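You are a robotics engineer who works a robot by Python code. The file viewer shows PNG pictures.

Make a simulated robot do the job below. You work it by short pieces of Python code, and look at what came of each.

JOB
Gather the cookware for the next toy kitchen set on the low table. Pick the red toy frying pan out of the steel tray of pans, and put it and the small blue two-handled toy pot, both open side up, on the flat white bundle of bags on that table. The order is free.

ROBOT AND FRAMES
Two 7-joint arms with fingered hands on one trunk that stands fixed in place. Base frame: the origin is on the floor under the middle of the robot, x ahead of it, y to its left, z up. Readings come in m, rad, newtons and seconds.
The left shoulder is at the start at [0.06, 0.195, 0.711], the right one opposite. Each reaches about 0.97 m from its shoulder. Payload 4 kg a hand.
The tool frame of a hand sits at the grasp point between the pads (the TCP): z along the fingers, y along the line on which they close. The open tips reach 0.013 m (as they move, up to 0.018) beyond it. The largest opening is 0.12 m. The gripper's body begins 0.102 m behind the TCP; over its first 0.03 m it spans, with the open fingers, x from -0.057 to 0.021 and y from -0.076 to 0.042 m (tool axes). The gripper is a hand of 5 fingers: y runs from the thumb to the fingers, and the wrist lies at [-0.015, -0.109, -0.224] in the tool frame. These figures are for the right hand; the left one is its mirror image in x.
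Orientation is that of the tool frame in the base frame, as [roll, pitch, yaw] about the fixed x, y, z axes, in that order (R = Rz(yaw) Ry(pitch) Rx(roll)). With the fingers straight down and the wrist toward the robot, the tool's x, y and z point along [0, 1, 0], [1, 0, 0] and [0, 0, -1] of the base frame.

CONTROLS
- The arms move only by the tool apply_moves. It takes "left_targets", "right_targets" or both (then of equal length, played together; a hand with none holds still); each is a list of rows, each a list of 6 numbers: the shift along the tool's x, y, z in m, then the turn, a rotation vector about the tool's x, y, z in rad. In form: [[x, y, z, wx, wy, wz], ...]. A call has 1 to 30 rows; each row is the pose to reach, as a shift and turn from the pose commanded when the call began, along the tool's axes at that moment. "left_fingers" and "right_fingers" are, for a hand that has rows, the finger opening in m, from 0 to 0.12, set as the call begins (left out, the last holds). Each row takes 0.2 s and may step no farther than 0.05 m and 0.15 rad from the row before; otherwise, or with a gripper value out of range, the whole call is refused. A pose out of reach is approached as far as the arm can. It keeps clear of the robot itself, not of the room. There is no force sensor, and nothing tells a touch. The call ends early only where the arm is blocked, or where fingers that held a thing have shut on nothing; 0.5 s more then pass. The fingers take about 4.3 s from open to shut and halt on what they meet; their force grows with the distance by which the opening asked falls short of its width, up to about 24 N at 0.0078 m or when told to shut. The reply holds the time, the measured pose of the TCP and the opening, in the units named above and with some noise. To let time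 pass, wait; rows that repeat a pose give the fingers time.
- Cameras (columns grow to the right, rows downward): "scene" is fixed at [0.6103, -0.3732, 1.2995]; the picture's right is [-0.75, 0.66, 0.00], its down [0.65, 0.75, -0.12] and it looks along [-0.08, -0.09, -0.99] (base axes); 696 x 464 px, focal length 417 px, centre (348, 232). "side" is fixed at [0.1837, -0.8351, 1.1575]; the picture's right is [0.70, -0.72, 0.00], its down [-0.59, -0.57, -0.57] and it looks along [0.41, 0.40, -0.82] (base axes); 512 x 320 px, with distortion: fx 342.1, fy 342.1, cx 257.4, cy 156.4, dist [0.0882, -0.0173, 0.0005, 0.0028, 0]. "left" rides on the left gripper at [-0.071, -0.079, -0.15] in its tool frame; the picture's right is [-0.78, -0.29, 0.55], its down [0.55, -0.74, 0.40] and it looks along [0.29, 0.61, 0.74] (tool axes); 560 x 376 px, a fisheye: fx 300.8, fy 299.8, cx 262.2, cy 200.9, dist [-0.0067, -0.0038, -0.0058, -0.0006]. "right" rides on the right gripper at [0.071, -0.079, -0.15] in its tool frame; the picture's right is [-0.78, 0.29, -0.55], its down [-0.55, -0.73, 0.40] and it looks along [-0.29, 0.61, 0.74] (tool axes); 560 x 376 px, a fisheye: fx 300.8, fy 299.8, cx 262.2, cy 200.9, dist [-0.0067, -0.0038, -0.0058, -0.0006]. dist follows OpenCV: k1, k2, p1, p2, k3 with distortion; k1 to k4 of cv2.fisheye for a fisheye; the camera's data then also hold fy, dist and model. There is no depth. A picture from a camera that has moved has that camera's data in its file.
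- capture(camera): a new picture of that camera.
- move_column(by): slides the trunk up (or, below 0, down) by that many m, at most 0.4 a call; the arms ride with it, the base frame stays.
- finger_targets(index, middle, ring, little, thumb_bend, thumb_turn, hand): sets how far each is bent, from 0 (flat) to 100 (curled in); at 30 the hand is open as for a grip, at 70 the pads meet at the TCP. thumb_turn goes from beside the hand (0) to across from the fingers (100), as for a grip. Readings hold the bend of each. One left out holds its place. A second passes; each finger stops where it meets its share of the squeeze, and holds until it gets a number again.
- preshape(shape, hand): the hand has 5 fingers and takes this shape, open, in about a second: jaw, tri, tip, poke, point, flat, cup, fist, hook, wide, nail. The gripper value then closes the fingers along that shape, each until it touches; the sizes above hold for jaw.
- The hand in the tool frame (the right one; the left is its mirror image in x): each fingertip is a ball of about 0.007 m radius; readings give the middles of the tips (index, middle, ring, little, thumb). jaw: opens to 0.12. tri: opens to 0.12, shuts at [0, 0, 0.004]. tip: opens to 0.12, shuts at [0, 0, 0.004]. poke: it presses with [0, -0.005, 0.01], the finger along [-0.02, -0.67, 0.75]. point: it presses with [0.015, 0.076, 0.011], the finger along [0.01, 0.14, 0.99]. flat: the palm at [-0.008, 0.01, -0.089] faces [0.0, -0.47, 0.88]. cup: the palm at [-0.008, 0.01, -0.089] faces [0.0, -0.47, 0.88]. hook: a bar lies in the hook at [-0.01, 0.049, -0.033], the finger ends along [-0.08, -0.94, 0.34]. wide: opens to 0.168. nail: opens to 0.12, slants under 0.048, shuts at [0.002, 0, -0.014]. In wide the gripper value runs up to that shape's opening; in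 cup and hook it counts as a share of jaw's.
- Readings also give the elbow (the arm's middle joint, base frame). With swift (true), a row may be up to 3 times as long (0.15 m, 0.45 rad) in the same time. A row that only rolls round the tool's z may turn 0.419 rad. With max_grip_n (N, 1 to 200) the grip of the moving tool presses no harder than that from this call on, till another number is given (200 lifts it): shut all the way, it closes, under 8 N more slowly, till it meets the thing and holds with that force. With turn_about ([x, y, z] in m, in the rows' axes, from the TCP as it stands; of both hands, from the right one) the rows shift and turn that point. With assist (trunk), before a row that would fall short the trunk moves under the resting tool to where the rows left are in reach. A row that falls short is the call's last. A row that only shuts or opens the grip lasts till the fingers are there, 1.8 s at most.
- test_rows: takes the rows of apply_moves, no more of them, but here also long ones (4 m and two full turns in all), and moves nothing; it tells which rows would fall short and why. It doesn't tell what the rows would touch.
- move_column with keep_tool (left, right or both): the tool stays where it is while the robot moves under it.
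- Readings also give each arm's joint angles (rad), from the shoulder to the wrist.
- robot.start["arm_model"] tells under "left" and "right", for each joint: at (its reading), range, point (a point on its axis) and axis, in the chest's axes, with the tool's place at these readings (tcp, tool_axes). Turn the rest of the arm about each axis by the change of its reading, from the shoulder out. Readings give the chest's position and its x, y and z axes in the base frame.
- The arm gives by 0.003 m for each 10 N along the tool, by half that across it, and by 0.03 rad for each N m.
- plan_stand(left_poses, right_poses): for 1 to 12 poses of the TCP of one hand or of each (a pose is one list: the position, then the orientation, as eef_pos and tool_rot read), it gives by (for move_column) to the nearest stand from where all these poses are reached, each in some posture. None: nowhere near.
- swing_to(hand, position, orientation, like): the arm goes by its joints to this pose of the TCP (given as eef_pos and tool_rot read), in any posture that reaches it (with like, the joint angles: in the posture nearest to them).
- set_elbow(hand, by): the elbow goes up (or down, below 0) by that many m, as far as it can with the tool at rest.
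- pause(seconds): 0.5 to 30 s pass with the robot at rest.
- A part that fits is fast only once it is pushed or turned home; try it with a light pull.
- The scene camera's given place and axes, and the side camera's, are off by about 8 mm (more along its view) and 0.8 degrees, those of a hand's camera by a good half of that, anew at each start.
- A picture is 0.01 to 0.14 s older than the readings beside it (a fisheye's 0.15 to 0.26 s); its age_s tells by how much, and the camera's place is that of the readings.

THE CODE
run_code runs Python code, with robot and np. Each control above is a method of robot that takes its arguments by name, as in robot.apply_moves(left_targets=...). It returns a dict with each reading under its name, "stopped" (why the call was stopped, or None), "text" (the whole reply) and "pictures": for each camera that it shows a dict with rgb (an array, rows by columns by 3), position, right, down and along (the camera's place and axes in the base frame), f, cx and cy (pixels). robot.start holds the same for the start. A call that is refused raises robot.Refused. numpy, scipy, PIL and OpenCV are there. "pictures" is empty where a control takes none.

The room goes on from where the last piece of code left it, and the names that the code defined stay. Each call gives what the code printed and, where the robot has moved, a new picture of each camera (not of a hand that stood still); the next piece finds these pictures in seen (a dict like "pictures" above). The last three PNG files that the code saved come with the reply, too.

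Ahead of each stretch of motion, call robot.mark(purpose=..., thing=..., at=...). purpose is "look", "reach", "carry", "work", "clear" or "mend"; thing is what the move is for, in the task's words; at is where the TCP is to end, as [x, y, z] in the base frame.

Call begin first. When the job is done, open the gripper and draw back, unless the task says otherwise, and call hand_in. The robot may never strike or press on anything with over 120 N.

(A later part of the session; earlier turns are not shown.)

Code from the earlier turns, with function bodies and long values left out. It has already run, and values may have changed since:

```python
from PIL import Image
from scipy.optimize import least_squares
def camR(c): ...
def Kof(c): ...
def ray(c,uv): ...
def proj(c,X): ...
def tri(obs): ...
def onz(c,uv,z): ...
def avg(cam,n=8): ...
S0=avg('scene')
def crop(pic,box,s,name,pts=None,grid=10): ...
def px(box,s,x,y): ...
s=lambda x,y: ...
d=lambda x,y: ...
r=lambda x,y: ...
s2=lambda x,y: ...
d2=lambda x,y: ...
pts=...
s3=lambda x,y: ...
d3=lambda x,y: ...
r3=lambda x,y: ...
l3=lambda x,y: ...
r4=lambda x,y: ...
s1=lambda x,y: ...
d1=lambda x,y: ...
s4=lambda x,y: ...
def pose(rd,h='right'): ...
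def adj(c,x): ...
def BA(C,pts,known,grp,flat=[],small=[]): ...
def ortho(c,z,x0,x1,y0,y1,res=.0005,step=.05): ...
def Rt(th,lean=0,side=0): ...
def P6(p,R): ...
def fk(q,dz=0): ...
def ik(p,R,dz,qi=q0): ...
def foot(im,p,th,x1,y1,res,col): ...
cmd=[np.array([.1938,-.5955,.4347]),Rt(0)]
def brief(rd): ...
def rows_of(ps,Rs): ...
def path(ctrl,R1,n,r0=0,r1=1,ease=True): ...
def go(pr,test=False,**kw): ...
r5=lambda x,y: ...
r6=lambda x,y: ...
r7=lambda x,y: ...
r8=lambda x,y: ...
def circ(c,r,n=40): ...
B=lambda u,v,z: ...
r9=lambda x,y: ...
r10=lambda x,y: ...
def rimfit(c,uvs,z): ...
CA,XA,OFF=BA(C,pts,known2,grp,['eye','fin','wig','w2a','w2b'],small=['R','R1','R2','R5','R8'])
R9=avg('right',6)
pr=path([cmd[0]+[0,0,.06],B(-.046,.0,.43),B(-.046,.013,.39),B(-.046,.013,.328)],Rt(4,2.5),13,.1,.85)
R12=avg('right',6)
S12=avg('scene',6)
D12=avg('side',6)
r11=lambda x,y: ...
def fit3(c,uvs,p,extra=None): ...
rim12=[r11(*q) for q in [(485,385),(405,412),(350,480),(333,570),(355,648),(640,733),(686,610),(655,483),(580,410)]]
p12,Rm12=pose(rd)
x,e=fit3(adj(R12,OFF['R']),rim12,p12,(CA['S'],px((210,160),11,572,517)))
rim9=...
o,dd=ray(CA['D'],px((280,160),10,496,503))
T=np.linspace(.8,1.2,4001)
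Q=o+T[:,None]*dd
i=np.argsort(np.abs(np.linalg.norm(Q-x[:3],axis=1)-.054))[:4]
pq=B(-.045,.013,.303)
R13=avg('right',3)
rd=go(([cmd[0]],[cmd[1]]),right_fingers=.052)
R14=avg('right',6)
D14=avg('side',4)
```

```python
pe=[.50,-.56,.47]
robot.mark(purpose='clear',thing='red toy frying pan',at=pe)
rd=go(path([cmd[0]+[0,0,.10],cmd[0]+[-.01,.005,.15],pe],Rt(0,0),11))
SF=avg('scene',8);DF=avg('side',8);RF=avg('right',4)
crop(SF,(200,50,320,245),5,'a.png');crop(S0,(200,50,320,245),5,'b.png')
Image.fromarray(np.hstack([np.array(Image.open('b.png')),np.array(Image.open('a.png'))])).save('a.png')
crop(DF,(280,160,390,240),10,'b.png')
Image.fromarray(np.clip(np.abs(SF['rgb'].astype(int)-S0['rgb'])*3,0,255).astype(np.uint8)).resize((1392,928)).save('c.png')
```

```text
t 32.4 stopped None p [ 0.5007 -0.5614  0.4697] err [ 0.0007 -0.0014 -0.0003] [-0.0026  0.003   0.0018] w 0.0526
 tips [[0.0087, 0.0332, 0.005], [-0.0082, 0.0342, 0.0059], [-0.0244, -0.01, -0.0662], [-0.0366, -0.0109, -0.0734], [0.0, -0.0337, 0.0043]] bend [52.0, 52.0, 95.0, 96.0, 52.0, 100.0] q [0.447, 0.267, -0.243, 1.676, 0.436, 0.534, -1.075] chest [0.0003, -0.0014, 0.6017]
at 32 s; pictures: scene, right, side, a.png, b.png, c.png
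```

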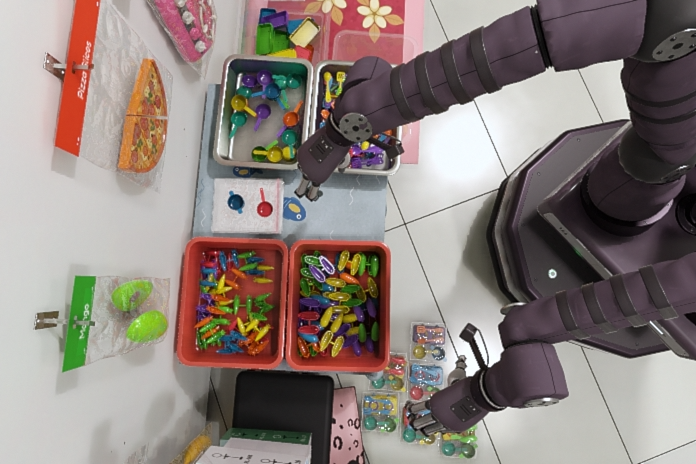

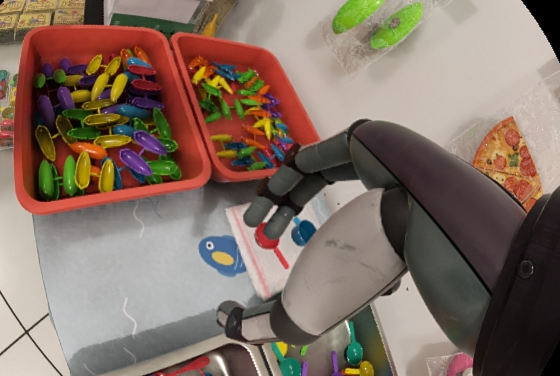

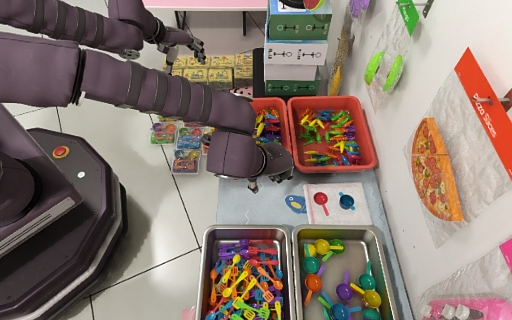

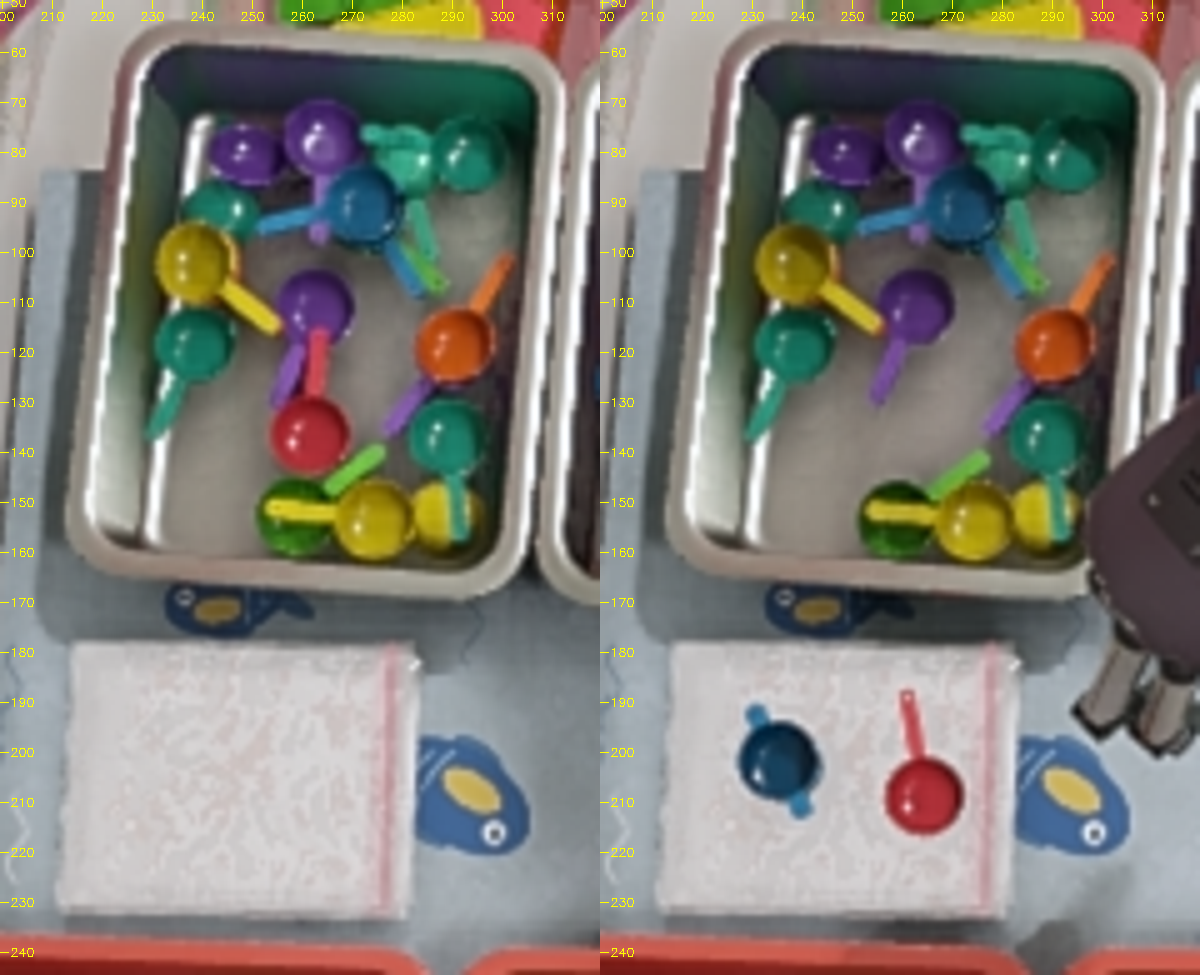

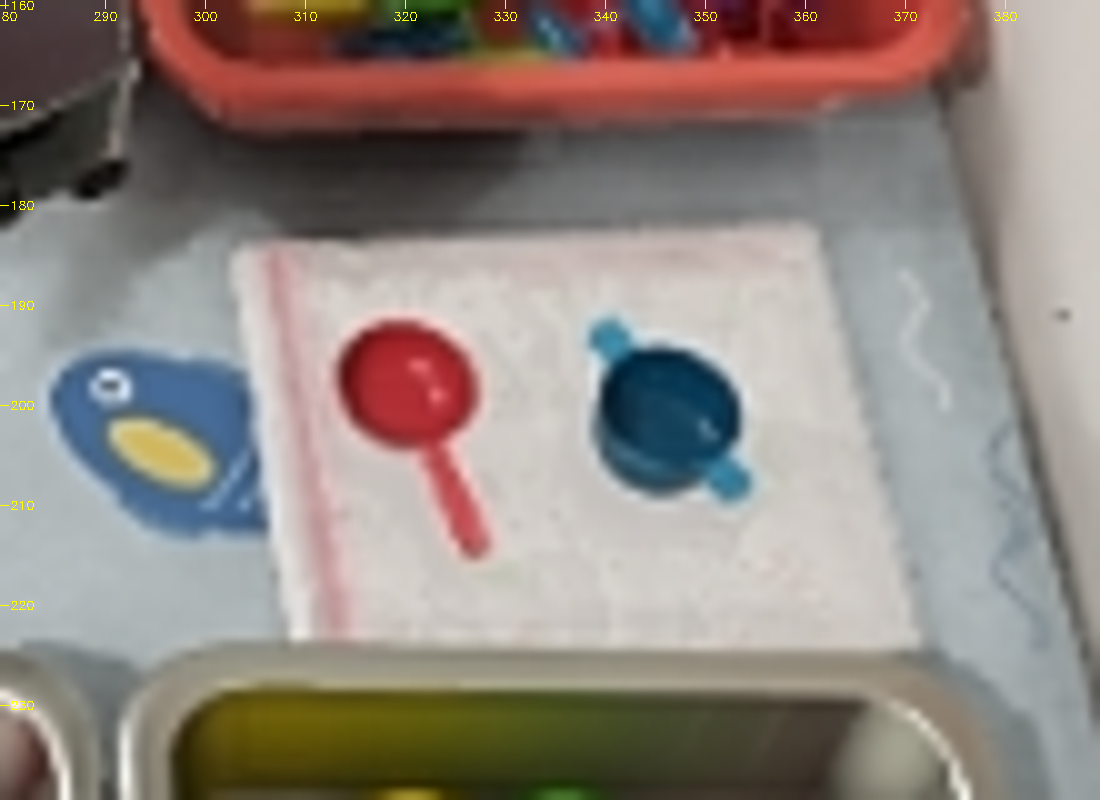

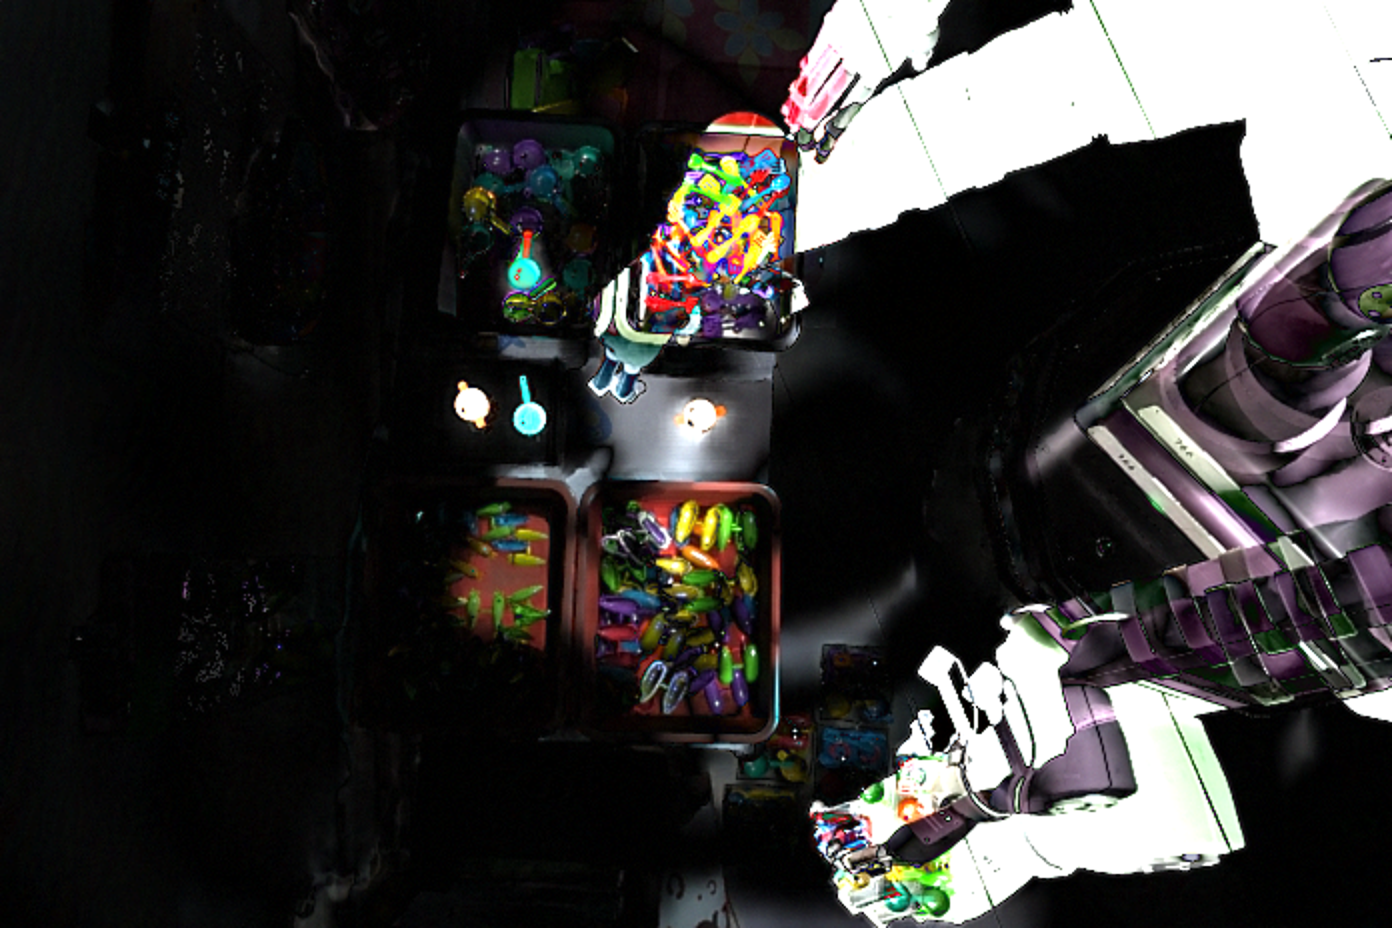

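Request:
hand_in()

```text
Handed in.
```

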